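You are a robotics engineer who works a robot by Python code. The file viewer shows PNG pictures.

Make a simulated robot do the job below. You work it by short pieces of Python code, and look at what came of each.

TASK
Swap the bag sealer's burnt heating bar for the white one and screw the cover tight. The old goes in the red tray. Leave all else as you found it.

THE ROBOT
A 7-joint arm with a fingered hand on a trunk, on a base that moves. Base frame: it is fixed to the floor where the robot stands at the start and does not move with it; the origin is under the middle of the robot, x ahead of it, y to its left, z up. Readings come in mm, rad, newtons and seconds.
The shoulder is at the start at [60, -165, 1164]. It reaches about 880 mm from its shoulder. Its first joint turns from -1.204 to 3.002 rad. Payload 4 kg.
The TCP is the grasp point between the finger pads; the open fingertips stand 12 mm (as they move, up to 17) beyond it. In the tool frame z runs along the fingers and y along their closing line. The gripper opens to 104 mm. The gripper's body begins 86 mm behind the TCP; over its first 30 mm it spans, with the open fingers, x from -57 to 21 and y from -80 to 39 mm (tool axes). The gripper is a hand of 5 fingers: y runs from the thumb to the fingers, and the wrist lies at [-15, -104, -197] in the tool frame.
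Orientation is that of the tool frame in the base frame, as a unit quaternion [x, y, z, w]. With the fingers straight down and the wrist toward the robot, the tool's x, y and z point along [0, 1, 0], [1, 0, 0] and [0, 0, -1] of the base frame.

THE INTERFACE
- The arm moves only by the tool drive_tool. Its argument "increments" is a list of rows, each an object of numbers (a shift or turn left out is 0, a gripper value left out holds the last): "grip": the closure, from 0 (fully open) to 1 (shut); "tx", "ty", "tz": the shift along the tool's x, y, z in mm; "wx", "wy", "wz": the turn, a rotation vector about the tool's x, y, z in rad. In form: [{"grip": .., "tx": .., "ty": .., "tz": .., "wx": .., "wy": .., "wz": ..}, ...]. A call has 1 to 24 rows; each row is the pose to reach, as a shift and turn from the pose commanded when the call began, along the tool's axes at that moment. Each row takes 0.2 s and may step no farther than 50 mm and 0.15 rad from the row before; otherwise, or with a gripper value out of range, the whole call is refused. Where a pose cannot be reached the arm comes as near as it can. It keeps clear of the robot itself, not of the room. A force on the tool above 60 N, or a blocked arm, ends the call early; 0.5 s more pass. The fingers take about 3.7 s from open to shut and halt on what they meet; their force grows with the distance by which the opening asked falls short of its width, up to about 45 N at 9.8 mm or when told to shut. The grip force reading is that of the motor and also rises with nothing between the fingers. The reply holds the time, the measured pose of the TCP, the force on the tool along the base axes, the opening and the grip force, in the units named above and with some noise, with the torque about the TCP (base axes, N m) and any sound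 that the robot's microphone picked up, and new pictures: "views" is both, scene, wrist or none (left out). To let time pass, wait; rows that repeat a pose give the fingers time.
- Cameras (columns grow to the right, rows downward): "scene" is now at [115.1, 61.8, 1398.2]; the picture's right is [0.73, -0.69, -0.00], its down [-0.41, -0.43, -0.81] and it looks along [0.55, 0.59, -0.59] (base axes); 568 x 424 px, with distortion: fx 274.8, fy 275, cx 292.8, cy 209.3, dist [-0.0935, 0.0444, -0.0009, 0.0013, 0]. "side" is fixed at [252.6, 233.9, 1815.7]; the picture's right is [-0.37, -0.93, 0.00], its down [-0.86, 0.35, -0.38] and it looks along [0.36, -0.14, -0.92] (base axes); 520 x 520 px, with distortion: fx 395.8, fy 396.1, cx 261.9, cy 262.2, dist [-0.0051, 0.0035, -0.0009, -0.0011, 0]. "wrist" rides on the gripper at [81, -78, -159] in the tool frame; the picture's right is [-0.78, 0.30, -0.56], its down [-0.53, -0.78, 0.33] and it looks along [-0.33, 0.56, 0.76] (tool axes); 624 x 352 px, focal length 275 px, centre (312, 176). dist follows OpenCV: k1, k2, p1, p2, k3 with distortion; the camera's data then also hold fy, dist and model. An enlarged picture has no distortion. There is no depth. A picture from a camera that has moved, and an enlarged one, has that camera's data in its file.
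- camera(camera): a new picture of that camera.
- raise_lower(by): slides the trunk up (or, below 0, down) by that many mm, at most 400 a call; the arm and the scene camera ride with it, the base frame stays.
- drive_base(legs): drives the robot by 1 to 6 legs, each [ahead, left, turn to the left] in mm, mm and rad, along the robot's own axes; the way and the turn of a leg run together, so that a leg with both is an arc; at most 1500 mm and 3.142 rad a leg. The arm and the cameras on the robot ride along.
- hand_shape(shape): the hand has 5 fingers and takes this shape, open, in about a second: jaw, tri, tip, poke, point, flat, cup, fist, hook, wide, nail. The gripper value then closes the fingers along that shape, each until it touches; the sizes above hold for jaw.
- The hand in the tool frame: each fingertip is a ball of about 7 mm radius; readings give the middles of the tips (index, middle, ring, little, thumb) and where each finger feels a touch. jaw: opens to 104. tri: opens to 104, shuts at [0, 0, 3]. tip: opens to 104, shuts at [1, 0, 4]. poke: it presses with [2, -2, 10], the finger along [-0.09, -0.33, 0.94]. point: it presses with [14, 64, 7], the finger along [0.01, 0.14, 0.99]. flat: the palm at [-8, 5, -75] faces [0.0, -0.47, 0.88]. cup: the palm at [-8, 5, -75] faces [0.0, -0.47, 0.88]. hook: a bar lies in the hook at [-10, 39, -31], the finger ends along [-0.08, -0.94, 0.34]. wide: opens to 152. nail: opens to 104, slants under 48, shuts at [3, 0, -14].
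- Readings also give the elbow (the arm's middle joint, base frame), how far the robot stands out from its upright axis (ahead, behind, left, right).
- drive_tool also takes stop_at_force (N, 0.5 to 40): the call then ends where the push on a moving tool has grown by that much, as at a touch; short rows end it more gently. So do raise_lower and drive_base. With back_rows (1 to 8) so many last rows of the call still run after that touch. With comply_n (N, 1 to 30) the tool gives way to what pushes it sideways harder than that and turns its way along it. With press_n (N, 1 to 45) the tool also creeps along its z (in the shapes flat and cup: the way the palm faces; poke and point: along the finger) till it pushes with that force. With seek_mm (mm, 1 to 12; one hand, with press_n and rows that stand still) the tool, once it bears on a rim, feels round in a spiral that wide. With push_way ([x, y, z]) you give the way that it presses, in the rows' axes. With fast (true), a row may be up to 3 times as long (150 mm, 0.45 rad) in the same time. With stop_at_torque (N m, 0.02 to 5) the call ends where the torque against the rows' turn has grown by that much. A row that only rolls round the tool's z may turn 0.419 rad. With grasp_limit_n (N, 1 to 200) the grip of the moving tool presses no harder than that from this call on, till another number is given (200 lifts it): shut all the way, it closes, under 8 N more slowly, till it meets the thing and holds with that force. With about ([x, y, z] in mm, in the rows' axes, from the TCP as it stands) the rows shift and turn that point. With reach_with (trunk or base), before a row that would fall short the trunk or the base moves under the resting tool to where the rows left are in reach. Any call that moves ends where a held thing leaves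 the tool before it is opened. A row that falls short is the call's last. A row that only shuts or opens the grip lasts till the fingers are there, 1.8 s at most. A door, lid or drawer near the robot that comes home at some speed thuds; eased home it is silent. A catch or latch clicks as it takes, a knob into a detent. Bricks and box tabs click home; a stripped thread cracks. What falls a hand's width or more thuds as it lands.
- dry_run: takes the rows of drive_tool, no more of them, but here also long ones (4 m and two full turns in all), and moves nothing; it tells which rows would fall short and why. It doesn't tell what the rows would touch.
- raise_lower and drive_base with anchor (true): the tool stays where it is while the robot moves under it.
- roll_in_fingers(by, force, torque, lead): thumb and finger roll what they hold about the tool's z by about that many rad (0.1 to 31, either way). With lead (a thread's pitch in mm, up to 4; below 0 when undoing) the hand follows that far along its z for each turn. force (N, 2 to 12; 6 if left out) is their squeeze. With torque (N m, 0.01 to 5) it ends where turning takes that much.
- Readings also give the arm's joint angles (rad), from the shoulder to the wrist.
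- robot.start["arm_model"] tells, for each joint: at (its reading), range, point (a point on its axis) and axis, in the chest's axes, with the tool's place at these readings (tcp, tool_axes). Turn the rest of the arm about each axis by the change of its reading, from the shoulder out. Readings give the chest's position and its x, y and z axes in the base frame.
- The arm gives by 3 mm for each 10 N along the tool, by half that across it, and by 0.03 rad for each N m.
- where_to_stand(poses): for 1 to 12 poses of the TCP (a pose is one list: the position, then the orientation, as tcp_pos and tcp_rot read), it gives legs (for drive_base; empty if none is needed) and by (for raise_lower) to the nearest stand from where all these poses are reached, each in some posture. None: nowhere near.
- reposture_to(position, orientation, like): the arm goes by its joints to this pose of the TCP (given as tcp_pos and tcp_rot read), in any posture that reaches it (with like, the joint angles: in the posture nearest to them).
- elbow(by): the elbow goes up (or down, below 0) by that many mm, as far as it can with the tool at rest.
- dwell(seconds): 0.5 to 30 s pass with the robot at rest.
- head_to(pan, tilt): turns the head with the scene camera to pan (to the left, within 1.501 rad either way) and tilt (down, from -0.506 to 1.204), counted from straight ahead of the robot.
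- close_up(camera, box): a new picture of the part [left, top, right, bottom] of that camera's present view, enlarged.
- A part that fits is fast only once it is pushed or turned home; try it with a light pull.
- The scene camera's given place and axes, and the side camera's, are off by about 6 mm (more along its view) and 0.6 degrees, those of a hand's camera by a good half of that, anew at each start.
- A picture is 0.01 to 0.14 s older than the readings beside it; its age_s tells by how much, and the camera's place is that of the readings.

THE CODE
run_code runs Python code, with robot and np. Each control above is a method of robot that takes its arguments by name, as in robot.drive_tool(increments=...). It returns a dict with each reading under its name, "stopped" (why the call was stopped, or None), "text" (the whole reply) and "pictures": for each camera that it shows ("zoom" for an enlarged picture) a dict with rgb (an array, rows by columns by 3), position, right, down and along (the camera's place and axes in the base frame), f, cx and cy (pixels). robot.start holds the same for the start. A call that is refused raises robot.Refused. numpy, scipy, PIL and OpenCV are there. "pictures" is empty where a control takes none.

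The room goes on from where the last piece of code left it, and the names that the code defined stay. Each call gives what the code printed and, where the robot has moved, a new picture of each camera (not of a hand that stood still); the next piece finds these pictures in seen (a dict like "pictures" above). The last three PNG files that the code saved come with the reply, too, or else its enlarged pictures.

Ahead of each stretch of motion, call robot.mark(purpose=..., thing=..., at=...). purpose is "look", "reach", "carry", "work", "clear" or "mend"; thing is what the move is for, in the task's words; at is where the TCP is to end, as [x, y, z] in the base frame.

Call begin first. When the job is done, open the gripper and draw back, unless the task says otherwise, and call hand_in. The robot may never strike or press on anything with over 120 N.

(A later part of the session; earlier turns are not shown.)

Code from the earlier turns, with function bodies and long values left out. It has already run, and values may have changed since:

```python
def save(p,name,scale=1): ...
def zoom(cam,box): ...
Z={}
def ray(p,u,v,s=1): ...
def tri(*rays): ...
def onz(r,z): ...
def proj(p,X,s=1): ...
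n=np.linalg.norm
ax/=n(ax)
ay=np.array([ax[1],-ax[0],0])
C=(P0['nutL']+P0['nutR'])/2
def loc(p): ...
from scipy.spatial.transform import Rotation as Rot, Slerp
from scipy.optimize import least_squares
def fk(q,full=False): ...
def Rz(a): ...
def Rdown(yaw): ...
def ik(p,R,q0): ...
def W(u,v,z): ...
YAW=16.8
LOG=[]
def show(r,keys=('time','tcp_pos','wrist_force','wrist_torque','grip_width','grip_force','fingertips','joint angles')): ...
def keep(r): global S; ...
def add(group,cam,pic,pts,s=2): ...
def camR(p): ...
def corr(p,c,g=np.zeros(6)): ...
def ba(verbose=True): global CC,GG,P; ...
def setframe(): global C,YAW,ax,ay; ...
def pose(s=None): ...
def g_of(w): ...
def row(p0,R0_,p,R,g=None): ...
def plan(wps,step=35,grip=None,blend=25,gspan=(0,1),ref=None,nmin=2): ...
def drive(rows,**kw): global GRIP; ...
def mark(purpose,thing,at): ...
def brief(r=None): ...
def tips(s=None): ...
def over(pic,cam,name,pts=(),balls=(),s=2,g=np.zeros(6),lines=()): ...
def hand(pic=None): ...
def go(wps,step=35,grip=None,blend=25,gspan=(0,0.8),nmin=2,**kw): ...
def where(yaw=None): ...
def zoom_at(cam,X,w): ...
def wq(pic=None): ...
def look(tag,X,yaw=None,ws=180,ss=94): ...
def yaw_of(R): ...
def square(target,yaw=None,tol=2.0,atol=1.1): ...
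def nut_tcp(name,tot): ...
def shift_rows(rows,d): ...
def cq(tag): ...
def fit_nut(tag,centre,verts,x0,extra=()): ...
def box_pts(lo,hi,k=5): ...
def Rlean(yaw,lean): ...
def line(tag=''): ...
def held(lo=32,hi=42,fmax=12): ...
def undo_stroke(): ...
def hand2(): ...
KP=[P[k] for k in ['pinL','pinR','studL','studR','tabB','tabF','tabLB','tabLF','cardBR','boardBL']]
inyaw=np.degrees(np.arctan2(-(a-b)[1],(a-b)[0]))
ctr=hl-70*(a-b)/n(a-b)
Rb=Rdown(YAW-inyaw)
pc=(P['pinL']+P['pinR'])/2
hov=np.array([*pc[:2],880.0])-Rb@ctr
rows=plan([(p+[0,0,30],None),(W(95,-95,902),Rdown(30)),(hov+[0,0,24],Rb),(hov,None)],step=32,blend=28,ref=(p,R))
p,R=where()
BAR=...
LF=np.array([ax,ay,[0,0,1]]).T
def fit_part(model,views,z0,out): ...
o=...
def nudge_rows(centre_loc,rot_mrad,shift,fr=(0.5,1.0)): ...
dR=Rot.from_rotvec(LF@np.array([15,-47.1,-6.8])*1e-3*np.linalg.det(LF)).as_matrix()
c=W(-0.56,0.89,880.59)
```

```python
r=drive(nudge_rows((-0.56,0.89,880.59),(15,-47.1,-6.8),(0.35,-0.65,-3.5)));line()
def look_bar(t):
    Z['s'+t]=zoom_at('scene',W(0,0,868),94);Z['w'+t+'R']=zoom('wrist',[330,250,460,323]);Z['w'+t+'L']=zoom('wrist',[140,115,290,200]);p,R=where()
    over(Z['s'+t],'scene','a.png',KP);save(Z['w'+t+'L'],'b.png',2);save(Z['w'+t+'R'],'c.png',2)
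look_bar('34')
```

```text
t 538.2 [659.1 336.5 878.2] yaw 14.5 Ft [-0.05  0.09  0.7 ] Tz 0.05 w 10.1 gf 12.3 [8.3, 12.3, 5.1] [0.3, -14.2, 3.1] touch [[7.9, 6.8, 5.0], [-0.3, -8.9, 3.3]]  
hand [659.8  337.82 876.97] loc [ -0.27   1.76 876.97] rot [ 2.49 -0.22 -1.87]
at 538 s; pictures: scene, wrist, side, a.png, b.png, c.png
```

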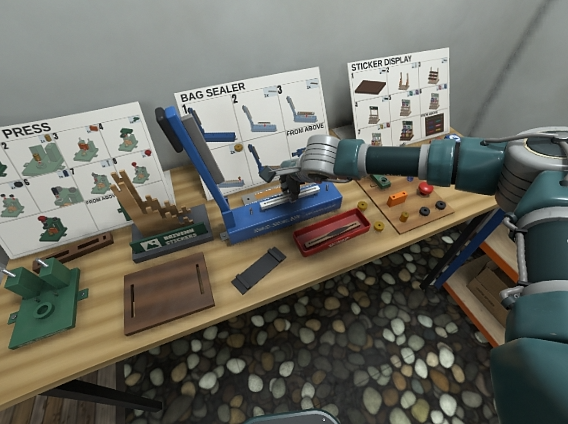

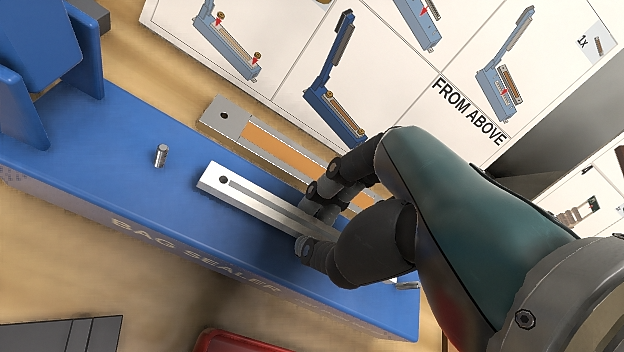

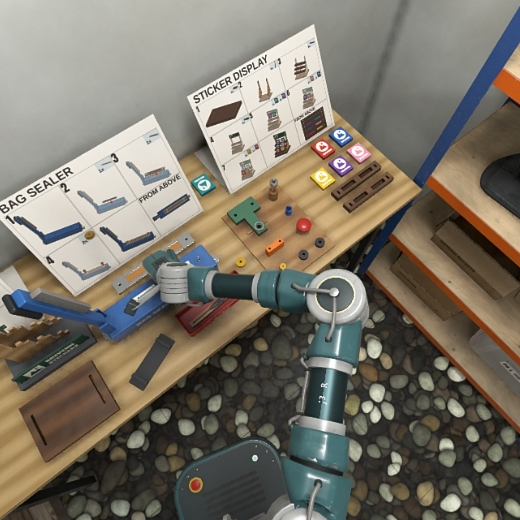

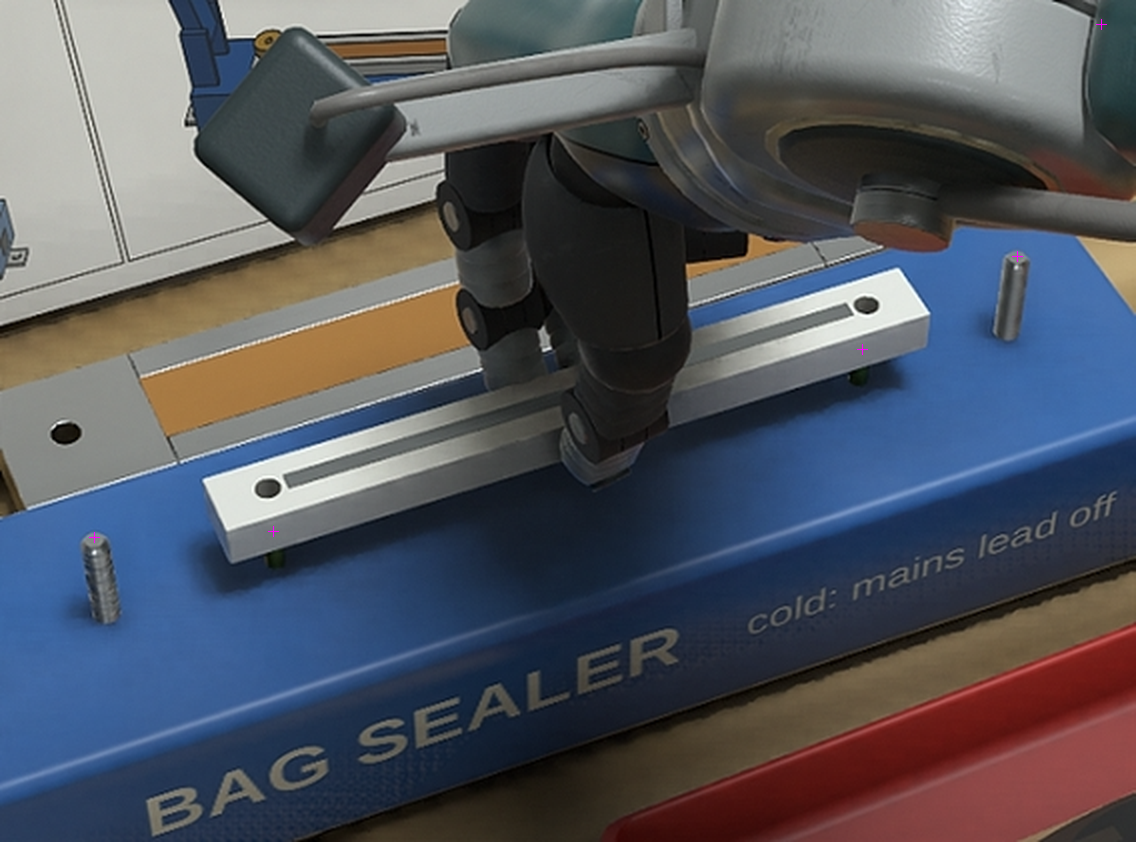

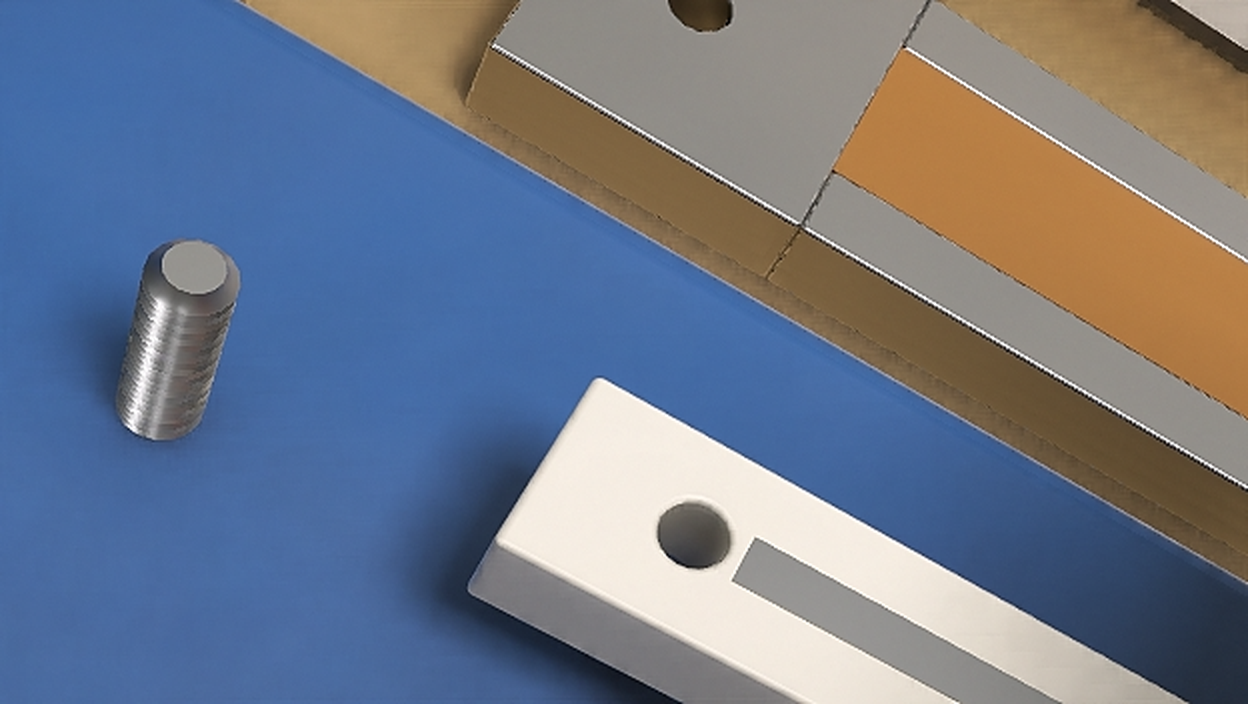

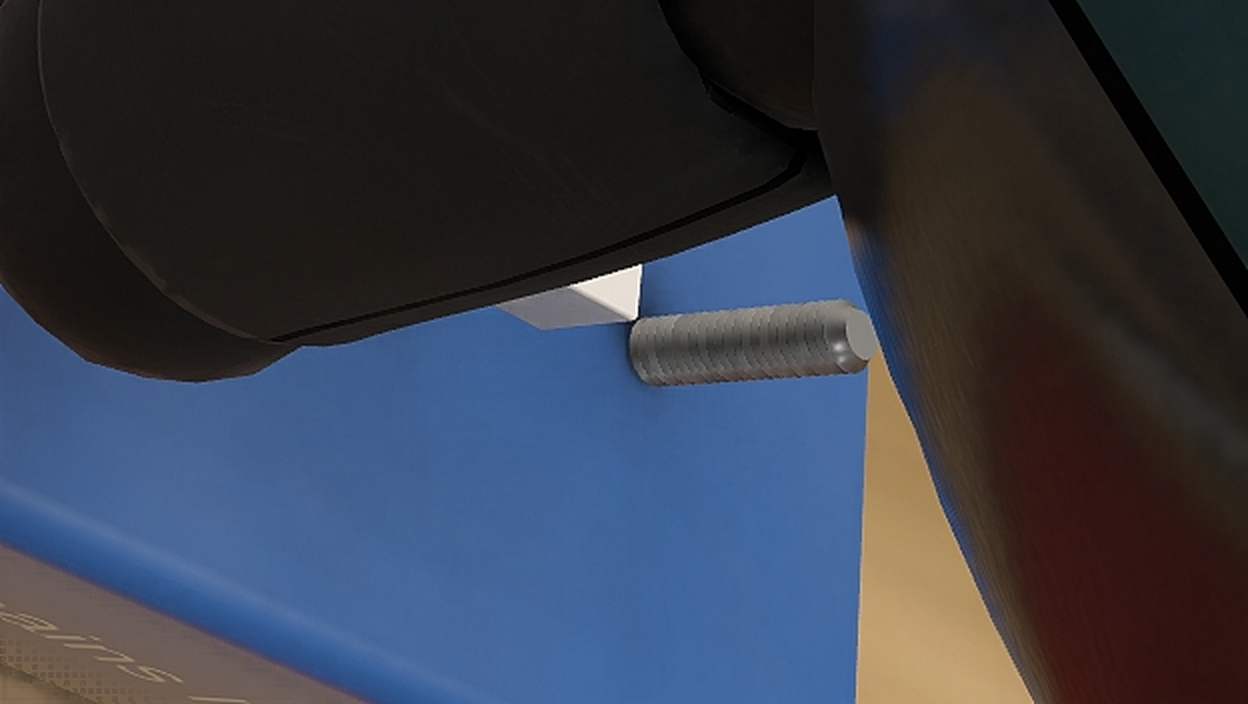

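```python
o=fit_part(BAR,{'scene':[('s34',{'studL':(95,540),'studR':(1016,257),'cHL':(66,433),'hL':(267.5,488),'hR':(866,305),'BL':(202,481),'FL':(225,532),'FLb':(232,564),'BR':(899,267),'FR':(930,312),'FRb':(928,345)})],
 'wrist':[('w34L',{'studL':(194,267),'hL':(694,534),'BL':(598,376),'FL':(497,542),'FLb':(467,591),'cHL':(701,5)}),('w34R',{'studR':(861,336),'FR':(639,321),'FRb':(545,330)})]},879,{'L':(70.15,0,-10),'R':(-70.15,0,-10)})
print(loc(P['pinL']),loc(P['pinR']))
```

```text
part [ -0.09   0.12 877.83] rot mrad [-7.7   7.99  6.89] sd [0.09 0.16 0.26 8.97 2.78 1.67] cams [ 0.17 -0.32 -0.04  0.07 -0.21  2.21  1.05  0.28 -0.51  2.58  2.05  0.68]
{'L': array([ 69.98,   0.52, 867.26]), 'R': array([-70.32,  -0.44, 868.39])}
[ 69.96   0.07 863.36] [-70.38   0.24 863.37]
at 538 s; pictures: none, as the robot has not moved
```

```python
p,R=hand();c=W(-0.09,0.12,877.83)
rows=[]
for i,z in enumerate((1.0,2,3,4,5,6,7.2,8.4,9.6,10.8,12,13)):
    a=min(1,(i+1)/2);dR=Rot.from_rotvec(-LF@np.array([0,-5,-4.5])*1e-3*a).as_matrix()
    rows.append(row(p,R,c+dR@(p-c)+[0,0,-z],dR@R))
r=drive(rows,stop_at_force=4);brief()
look_bar('35')
```

```text
time: 541.4
tcp_pos: [659.1, 337.0, 868.1]
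tcp_rot: [0.609, 0.793, 0.018, -0.011]
wrist_force: [-0.8, 0.7, -1.7]
wrist_torque: [0.0, -0.05, 0.0]
grip_width: 9.8
grip_force: 12.7
fingertips: [[9.0, 10.4, 3.8], [-8.1, 12.5, 3.4], [-24.9, -5.5, -64.7], [-37.2, -5.8, -71.0], [0.3, -14.2, 3.1]]
touch: [[9.1, 6.0, 3.6], [-9.0, 7.3, 4.2], -, -, [-0.6, -9.2, 2.9]]
joint angles: [1.578, 0.667, -1.904, 1.662, -2.18, 0.792, -2.068]
joints allow a turn about the tool's z of: [2.618, -0.349]
chest position: [40.5, 401.8, 1171.6]
stopped in row 12: the force on the tool changed by as much as was asked; the commanded pose now lies on the row's line, as far along as the tool got
  local [ -0.86   0.85 868.1 ] rot err [ 2.41 -0.22 -1.53] F tool [ 0.82 -0.62  1.72]
hand [661.06 335.84 867.89] loc [ -2.52   2.4  867.89] rot [ 2.56 -0.2  -1.45]
at 541 s; pictures: scene, wrist, side, a.png, b.png, c.png
```

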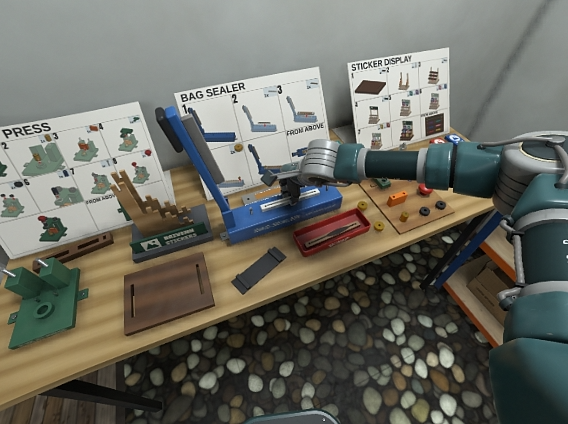

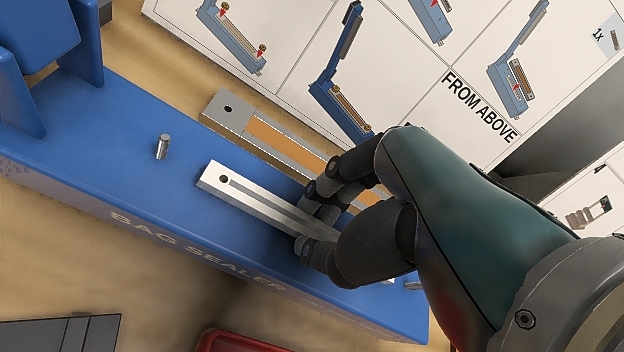

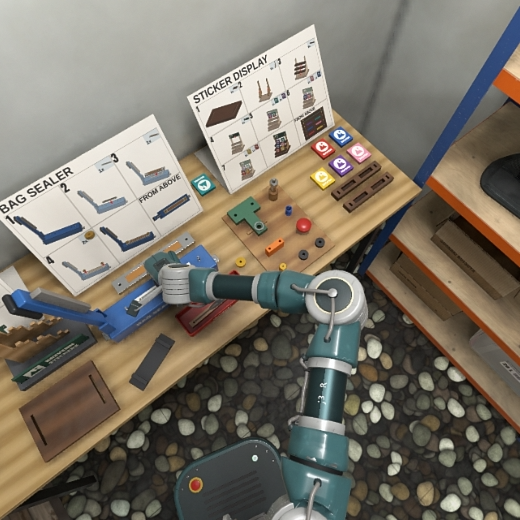

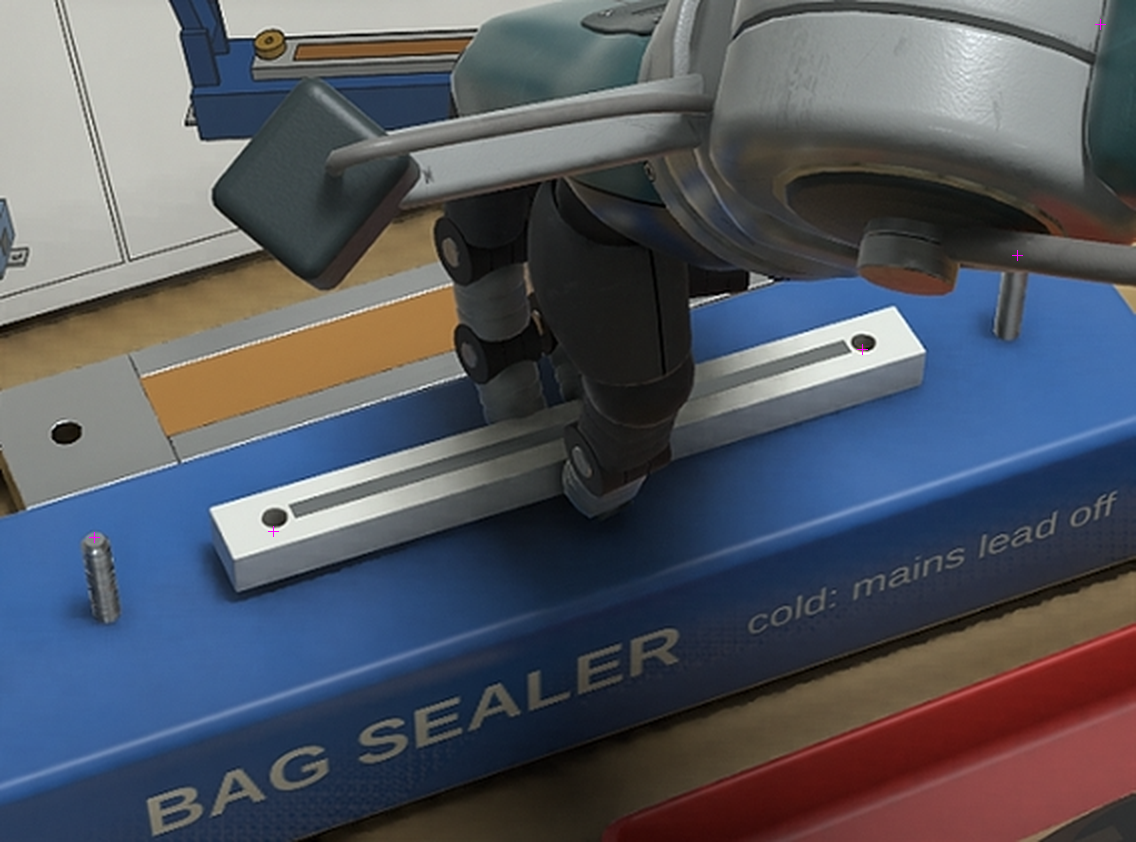

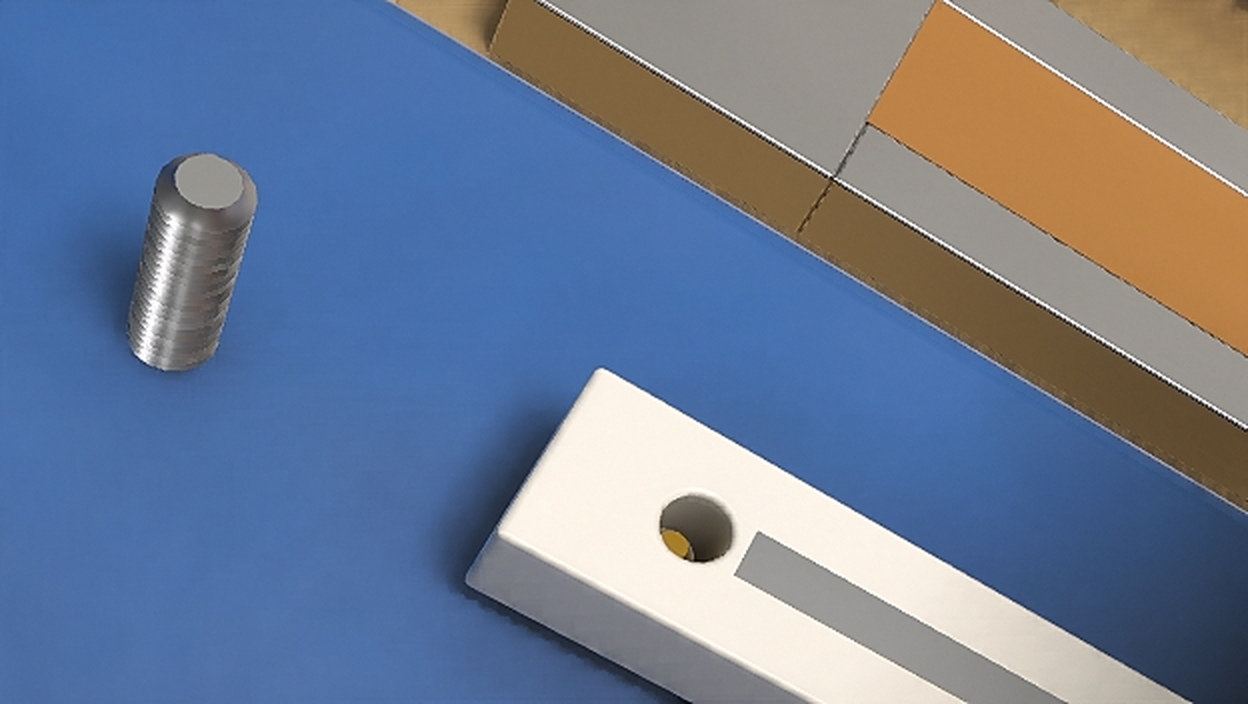

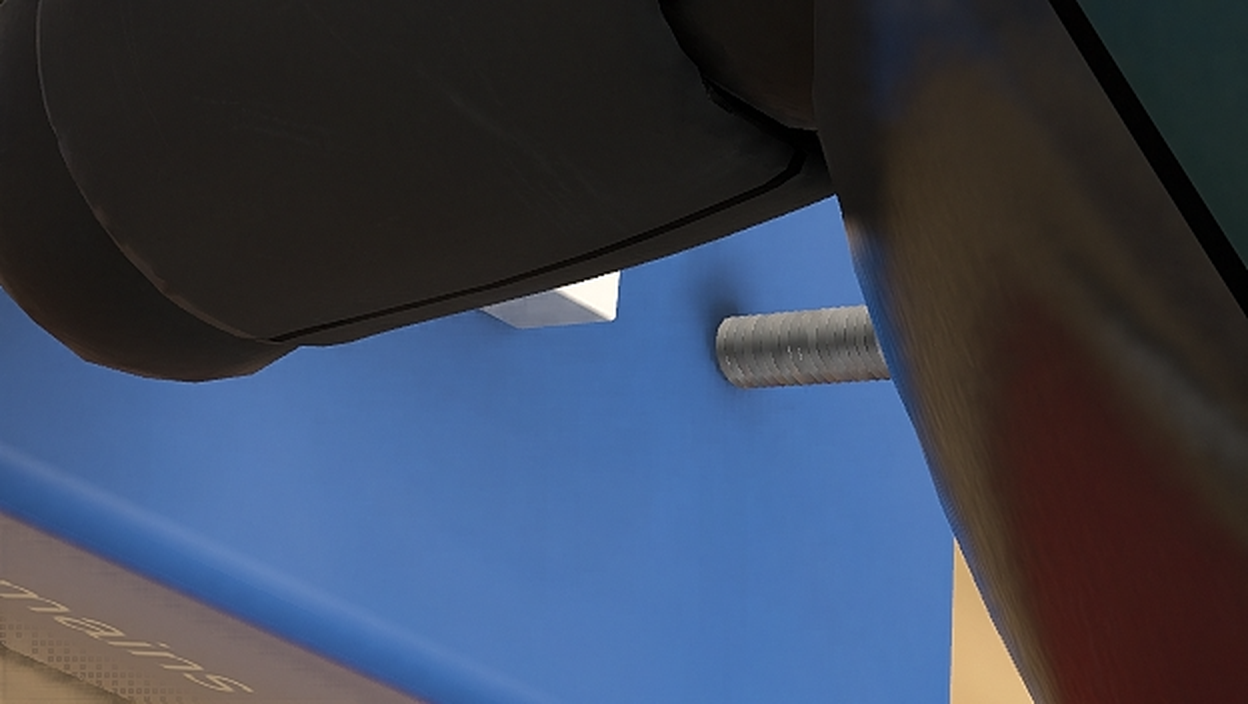

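```python
p,R=hand2()
mark('clear','white heating bar',p+[0,0,35])
r=drive([{'grip':g_of(28)}]);line()
look_bar('36')
q=cq('s23b')
oldpts=[W(70.26,-0.12,865.2),W(-70.1,-0.05,865.2)]
oldpts=[onz(ray(cq('s23'),426,588,2),865.0),onz(ray(cq('s23'),853,457,2),865.0)]
over(Z['s36'],'scene','a.png',oldpts+KP[2:4]);over(Z['s23b'],'scene','c.png',oldpts+KP[2:4])
```

```text
t 543.7 [659.5 336.7 868.1] yaw 14.9 Ft [ 0.27  0.22 -1.09] Tz 0.02 w 26.3 gf 0.0 [7.9, 22.0, 3.5] [-0.1, -22.0, 2.8] touch [None, [4.0, -25.1, 12.1]]  
hand [661.13 336.   867.73] loc [ -2.4    2.51 867.73] rot [ 2.56 -0.11 -1.42]
at 544 s; pictures: scene, wrist, side, b.png, a.png, c.png
```

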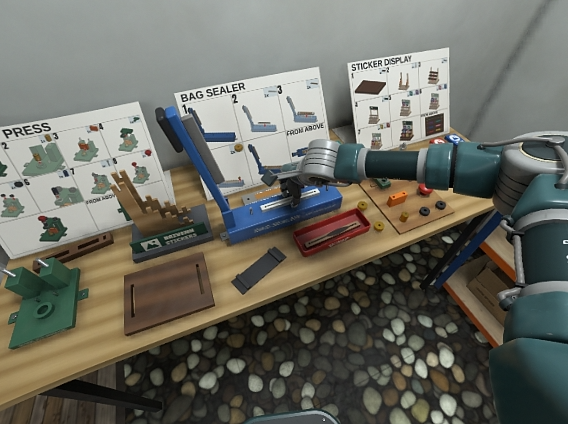

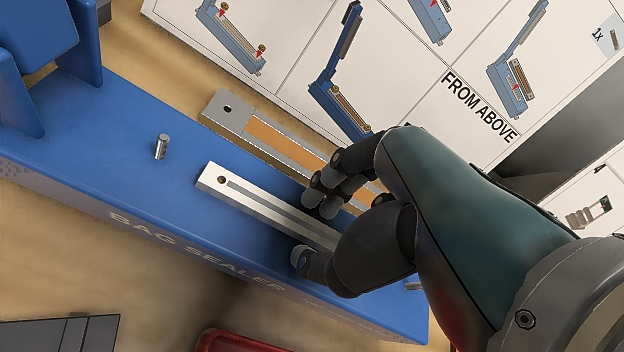

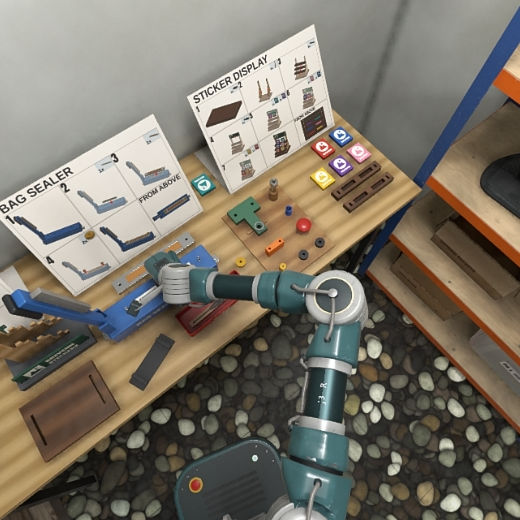

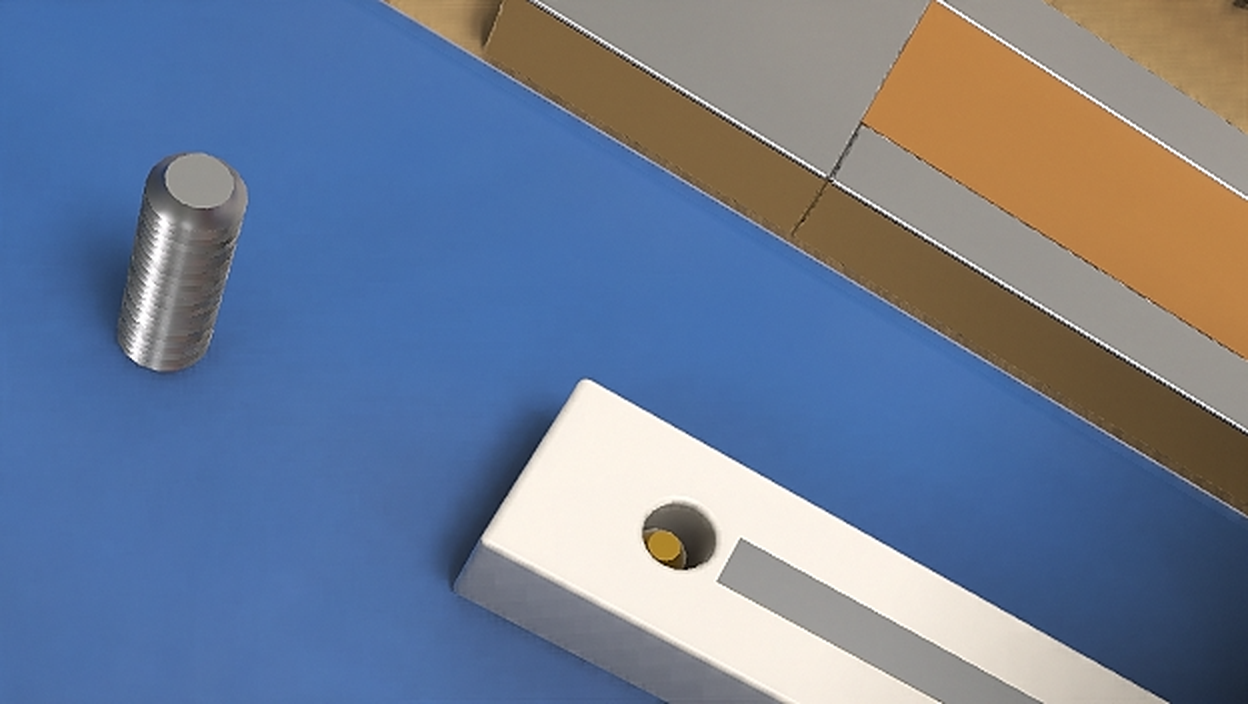

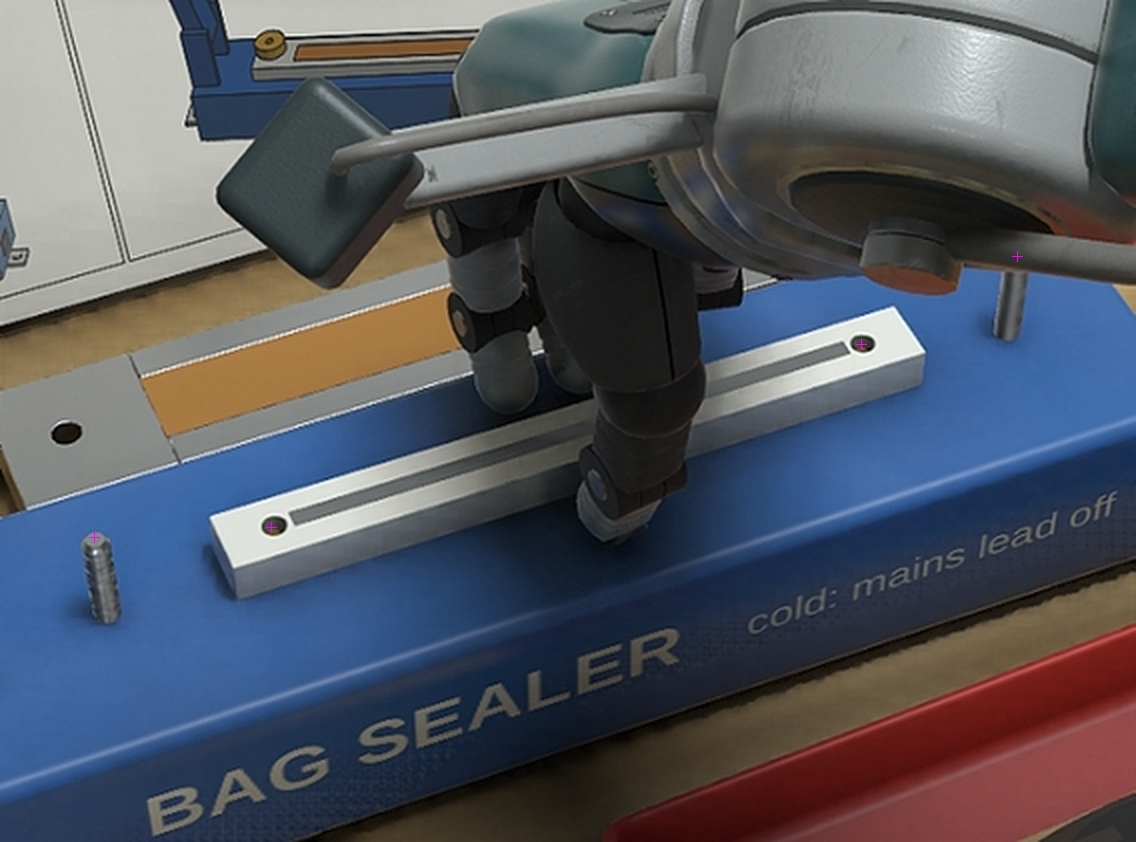

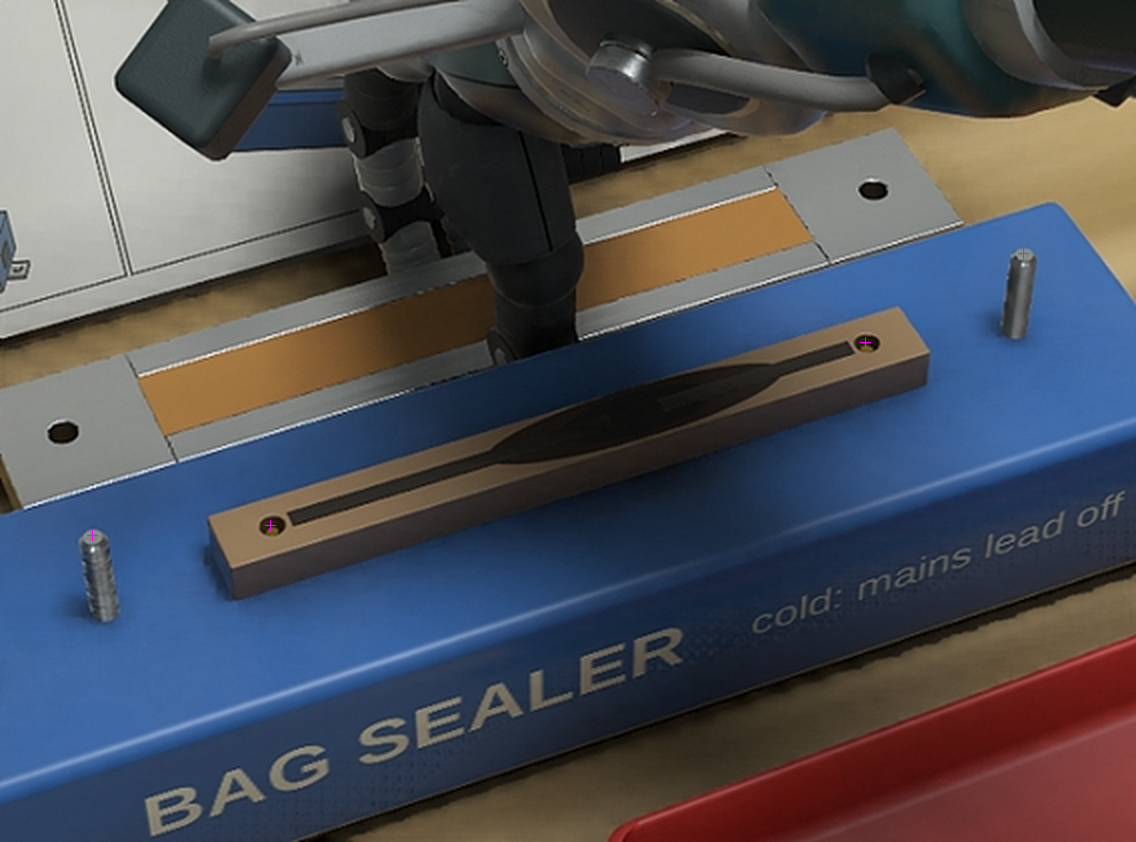

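```python
P['studRb']=np.array([*P['studR'][:2],854.7]);P['studLb']=np.array([*P['studL'][:2],854.7])
o=fit_part(BAR,{'scene':[('s36',{'studL':(95,540),'cHL':(66,433),'hL':(274,524.5),'hR':(862.5,343.5),'BL':(209,517),'FL':(232,568),'FLb':(239,600),'BR':(895,305),'FR':(926,350),'FRb':(924,384)})],
 'wrist':[('w36L',{'studL':(199,180),'pinL':(663,546),'hL':(679,535),'BL':(584,377),'FL':(482,542),'FLb':(453,591)})]},865,{'L':(70.15,0,0),'R':(-70.15,0,0)})
o=fit_part(BAR,{'scene':[('s23b',{'studL':(94,537),'studR':(1023,256),'cHL':(63,432),'hL':(272,526),'hR':(867,344),'BL':(206,518),'FL':(229,569),'FLb':(236,600),'BR':(899,306),'FR':(930,351),'FRb':(928,384)})],
 'wrist':[('w24',{'studL':(161,46),'pinL':(334,188),'studR':(993,544),'hL':(336,185),'BL':(302,123),'FL':(259,187),'FLb':(248,203)})]},865,{'L':(70.15,0,0),'R':(-70.15,0,0)})
print([l for s_ in LOG for l in s_['text'].split('\n') if 'sound' in l or 'click' in l or 'thud' in l])
print(set(k for s_ in LOG for k in s_))
```

```text
res s36 FLb [-1.4  -1.54]
res s36 FRb [-1.03 -1.82]
part [ -0.54   0.23 866.16] rot mrad [-15.73   1.18  -2.34] sd [ 0.09  0.31  0.51 11.24  3.86  3.43] cams [ 0.14 -0.25  0.03  0.59 -0.1  -0.82 -0.13  0.23  0.01 -0.03  0.25 -0.39]
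{'L': array([ 69.61,   0.07, 866.08]), 'R': array([-70.69,   0.4 , 866.24])}
part [  0.03  -0.25 865.65] rot mrad [-10.16   6.07   2.84] sd [ 0.12  0.29  0.42 13.94  3.62  2.88] cams [-0.28 -0.22 -0.26  0.3   0.4  -0.6   0.69  0.49  0.42 -0.96  0.61  0.77]
{'L': array([ 70.18,  -0.05, 865.23]), 'R': array([-70.12,  -0.44, 866.08])}
[]
{'fingertips', 'grip_width', 'head pan, tilt', 'tcp_rot', 'tcp_pos', 'mean force', 'elbow', 'stopped in row 10', 'stands out', 'grip_force', 'trunk travel left (down, up)', "joints allow a turn about the tool's z of", 'stopped in row 3', 'text', 'stopped', 'stopped in row 12', 'fingers rolled', 'shape', 'wrist_torque', 'stopped in row 7', 'touch', 'joint angles', 'stopped in row 2', 'time', 'chest axes', 'stopped in row 6', 'wrist_force', 'chest position', 'strokes', 'robot x, y, heading', 'stopped in row 1'}
at 544 s; pictures: none, as the robot has not moved
```

```python
p,R=hand2()
pr=W(-1,23.5,878)
mark('work','white heating bar',pr)
rows=plan([(p+[0,0,20],Rdown(YAW)),(pr+[0,0,10],None),(pr+[0,0,3],None)],step=16,blend=8,ref=(p,R))
r=drive(rows);line();where()
r=drive([{'tz':z} for z in (2,4,6,8,10)],stop_at_force=9);line();where()
look_bar('37')
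over(Z['s37'],'scene','a.png',oldpts+KP[2:4])
```

```text
t 545.1 [679.7 343.4 879.5] yaw 16.6 Ft [-0.39 -0.43  0.1 ] Tz 0.01 w 28.1 gf 0.1 [7.9, 22.0, 3.5] [-0.1, -22.0, 2.8] touch None  
hand [680.76 343.41 878.8 ] loc [ -0.85  23.44 878.8 ] rot [0.54 0.36 0.21]
 t 546.7 [680.7 344.  878.7] yaw 16.6 Ft [ 0.01 -1.05 -1.6 ] Tz 0.0 w 28.0 gf 0.0 [7.9, 22.0, 3.5] [-0.1, -22.0, 2.8] touch [None, [4.0, -25.1, 12.4]] stopped in row 5: the force on the tool changed by as much as was asked; the commanded pose now lies on the row's line, as far along as the tool got 
hand [681.29 344.15 877.08] loc [ -0.3   24.16 877.08] rot [0.66 0.48 0.28]
hand [681.29 344.15 877.08] loc [ -0.3   24.16 877.08] rot [0.66 0.48 0.28]
at 547 s; pictures: scene, wrist, side, b.png, c.png, a.png
```

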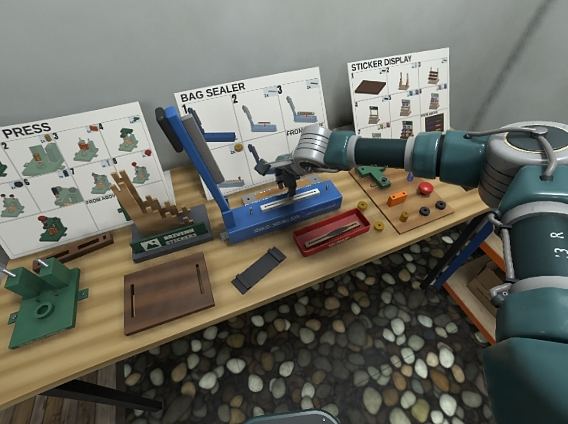

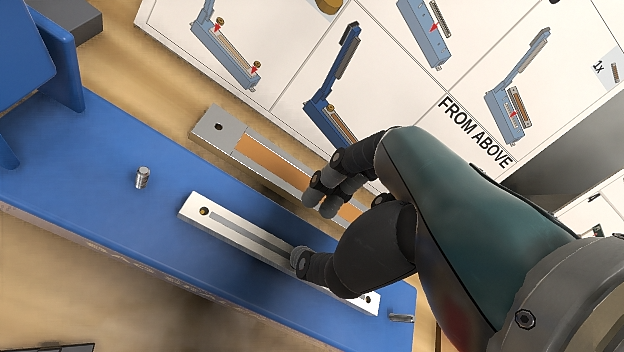

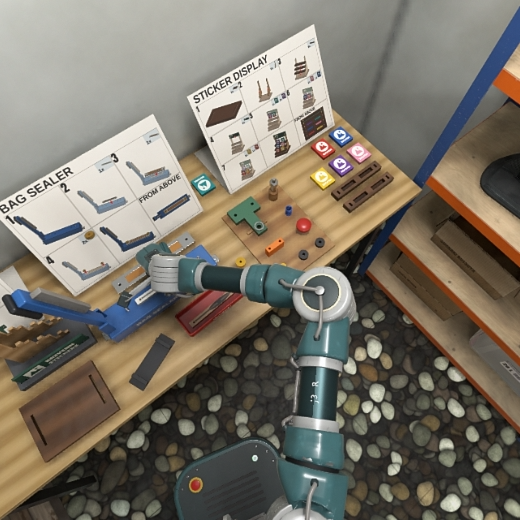

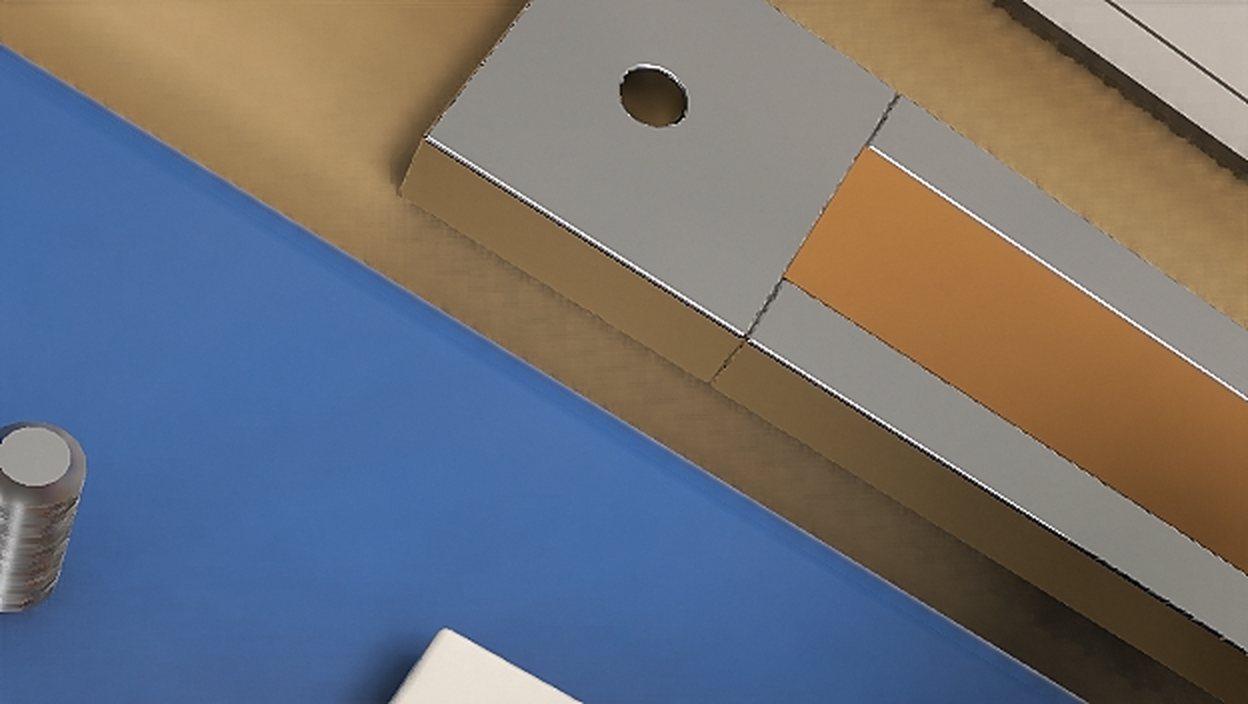

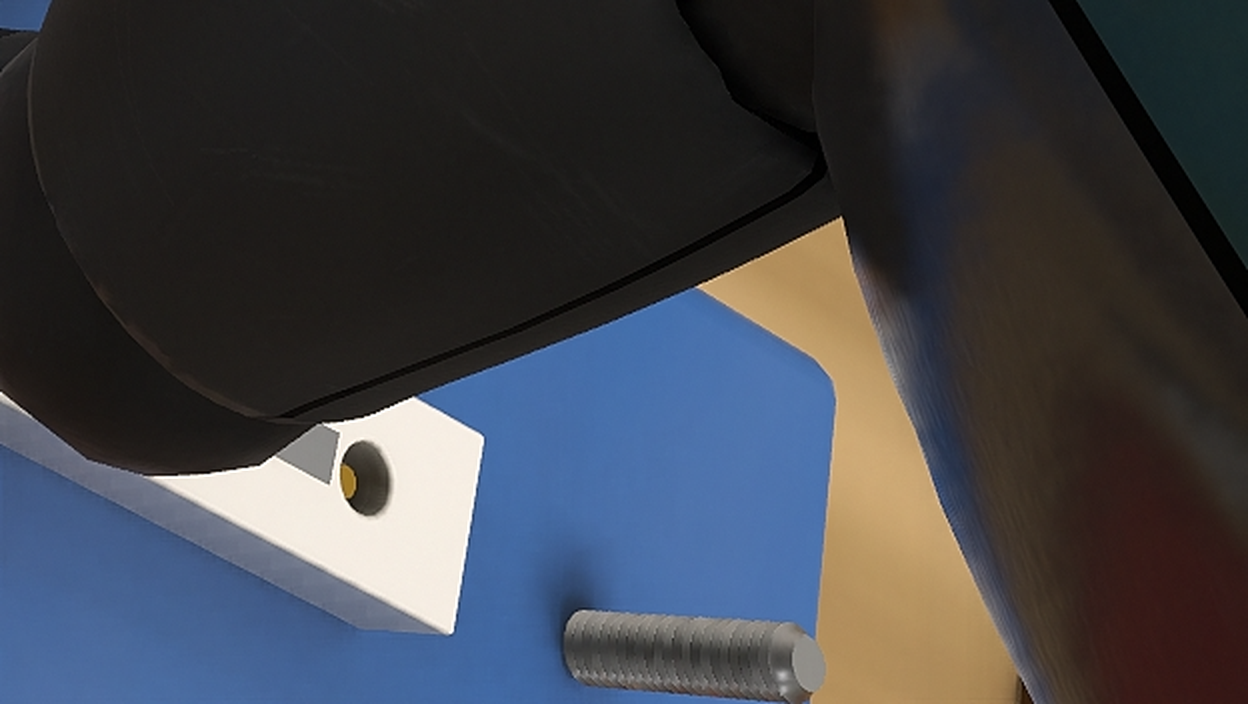

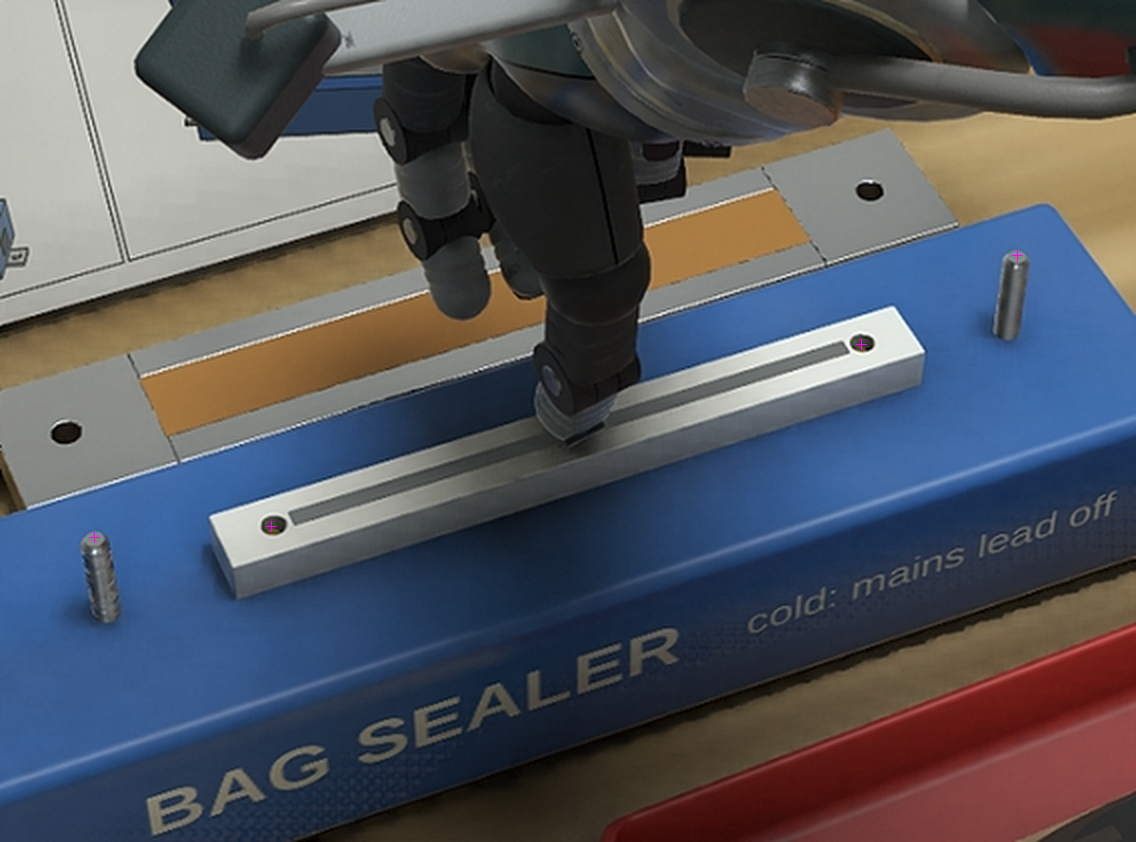

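```python
gC2=W(-14.6,96.0,811.8);Rc=Rdown(YAW+0.25)
mark('reach','cover',gC2)
p,R=hand2()
rows=plan([(p+[0,0,14],None),(gC2+[0,0,78],Rc),(gC2+[0,0,20],None)],step=22,blend=20,grip=g_of(52),gspan=(0.05,0.6),ref=(p,R))
r=drive(rows);line();p,R=where();print(loc(hand2()[0]))
Z['w38']=zoom('wrist',[90,90,450,293+0]);Z['si38']=zoom_at('side',W(20,0,862),110)
over(Z['w38'],'wrist','a.png',[P['cHL'],P['cHR']]);over(Z['si38'],'side','b.png',oldpts)
```

```text
t 548.8 [753.9 350.  829.3] yaw 16.8 Ft [0.4  0.43 0.8 ] Tz -0.04 w 50.8 gf 0.2 [8.7, 32.8, 3.9] [0.5, -33.6, 2.5] touch None  
hand [754.44 349.75 829.63] loc [-15.68  95.89 829.63] rot [-0.45 -0.19  0.26]
[-15.49  95.67 829.46]
at 549 s; pictures: scene, wrist, side, a.png, b.png
```

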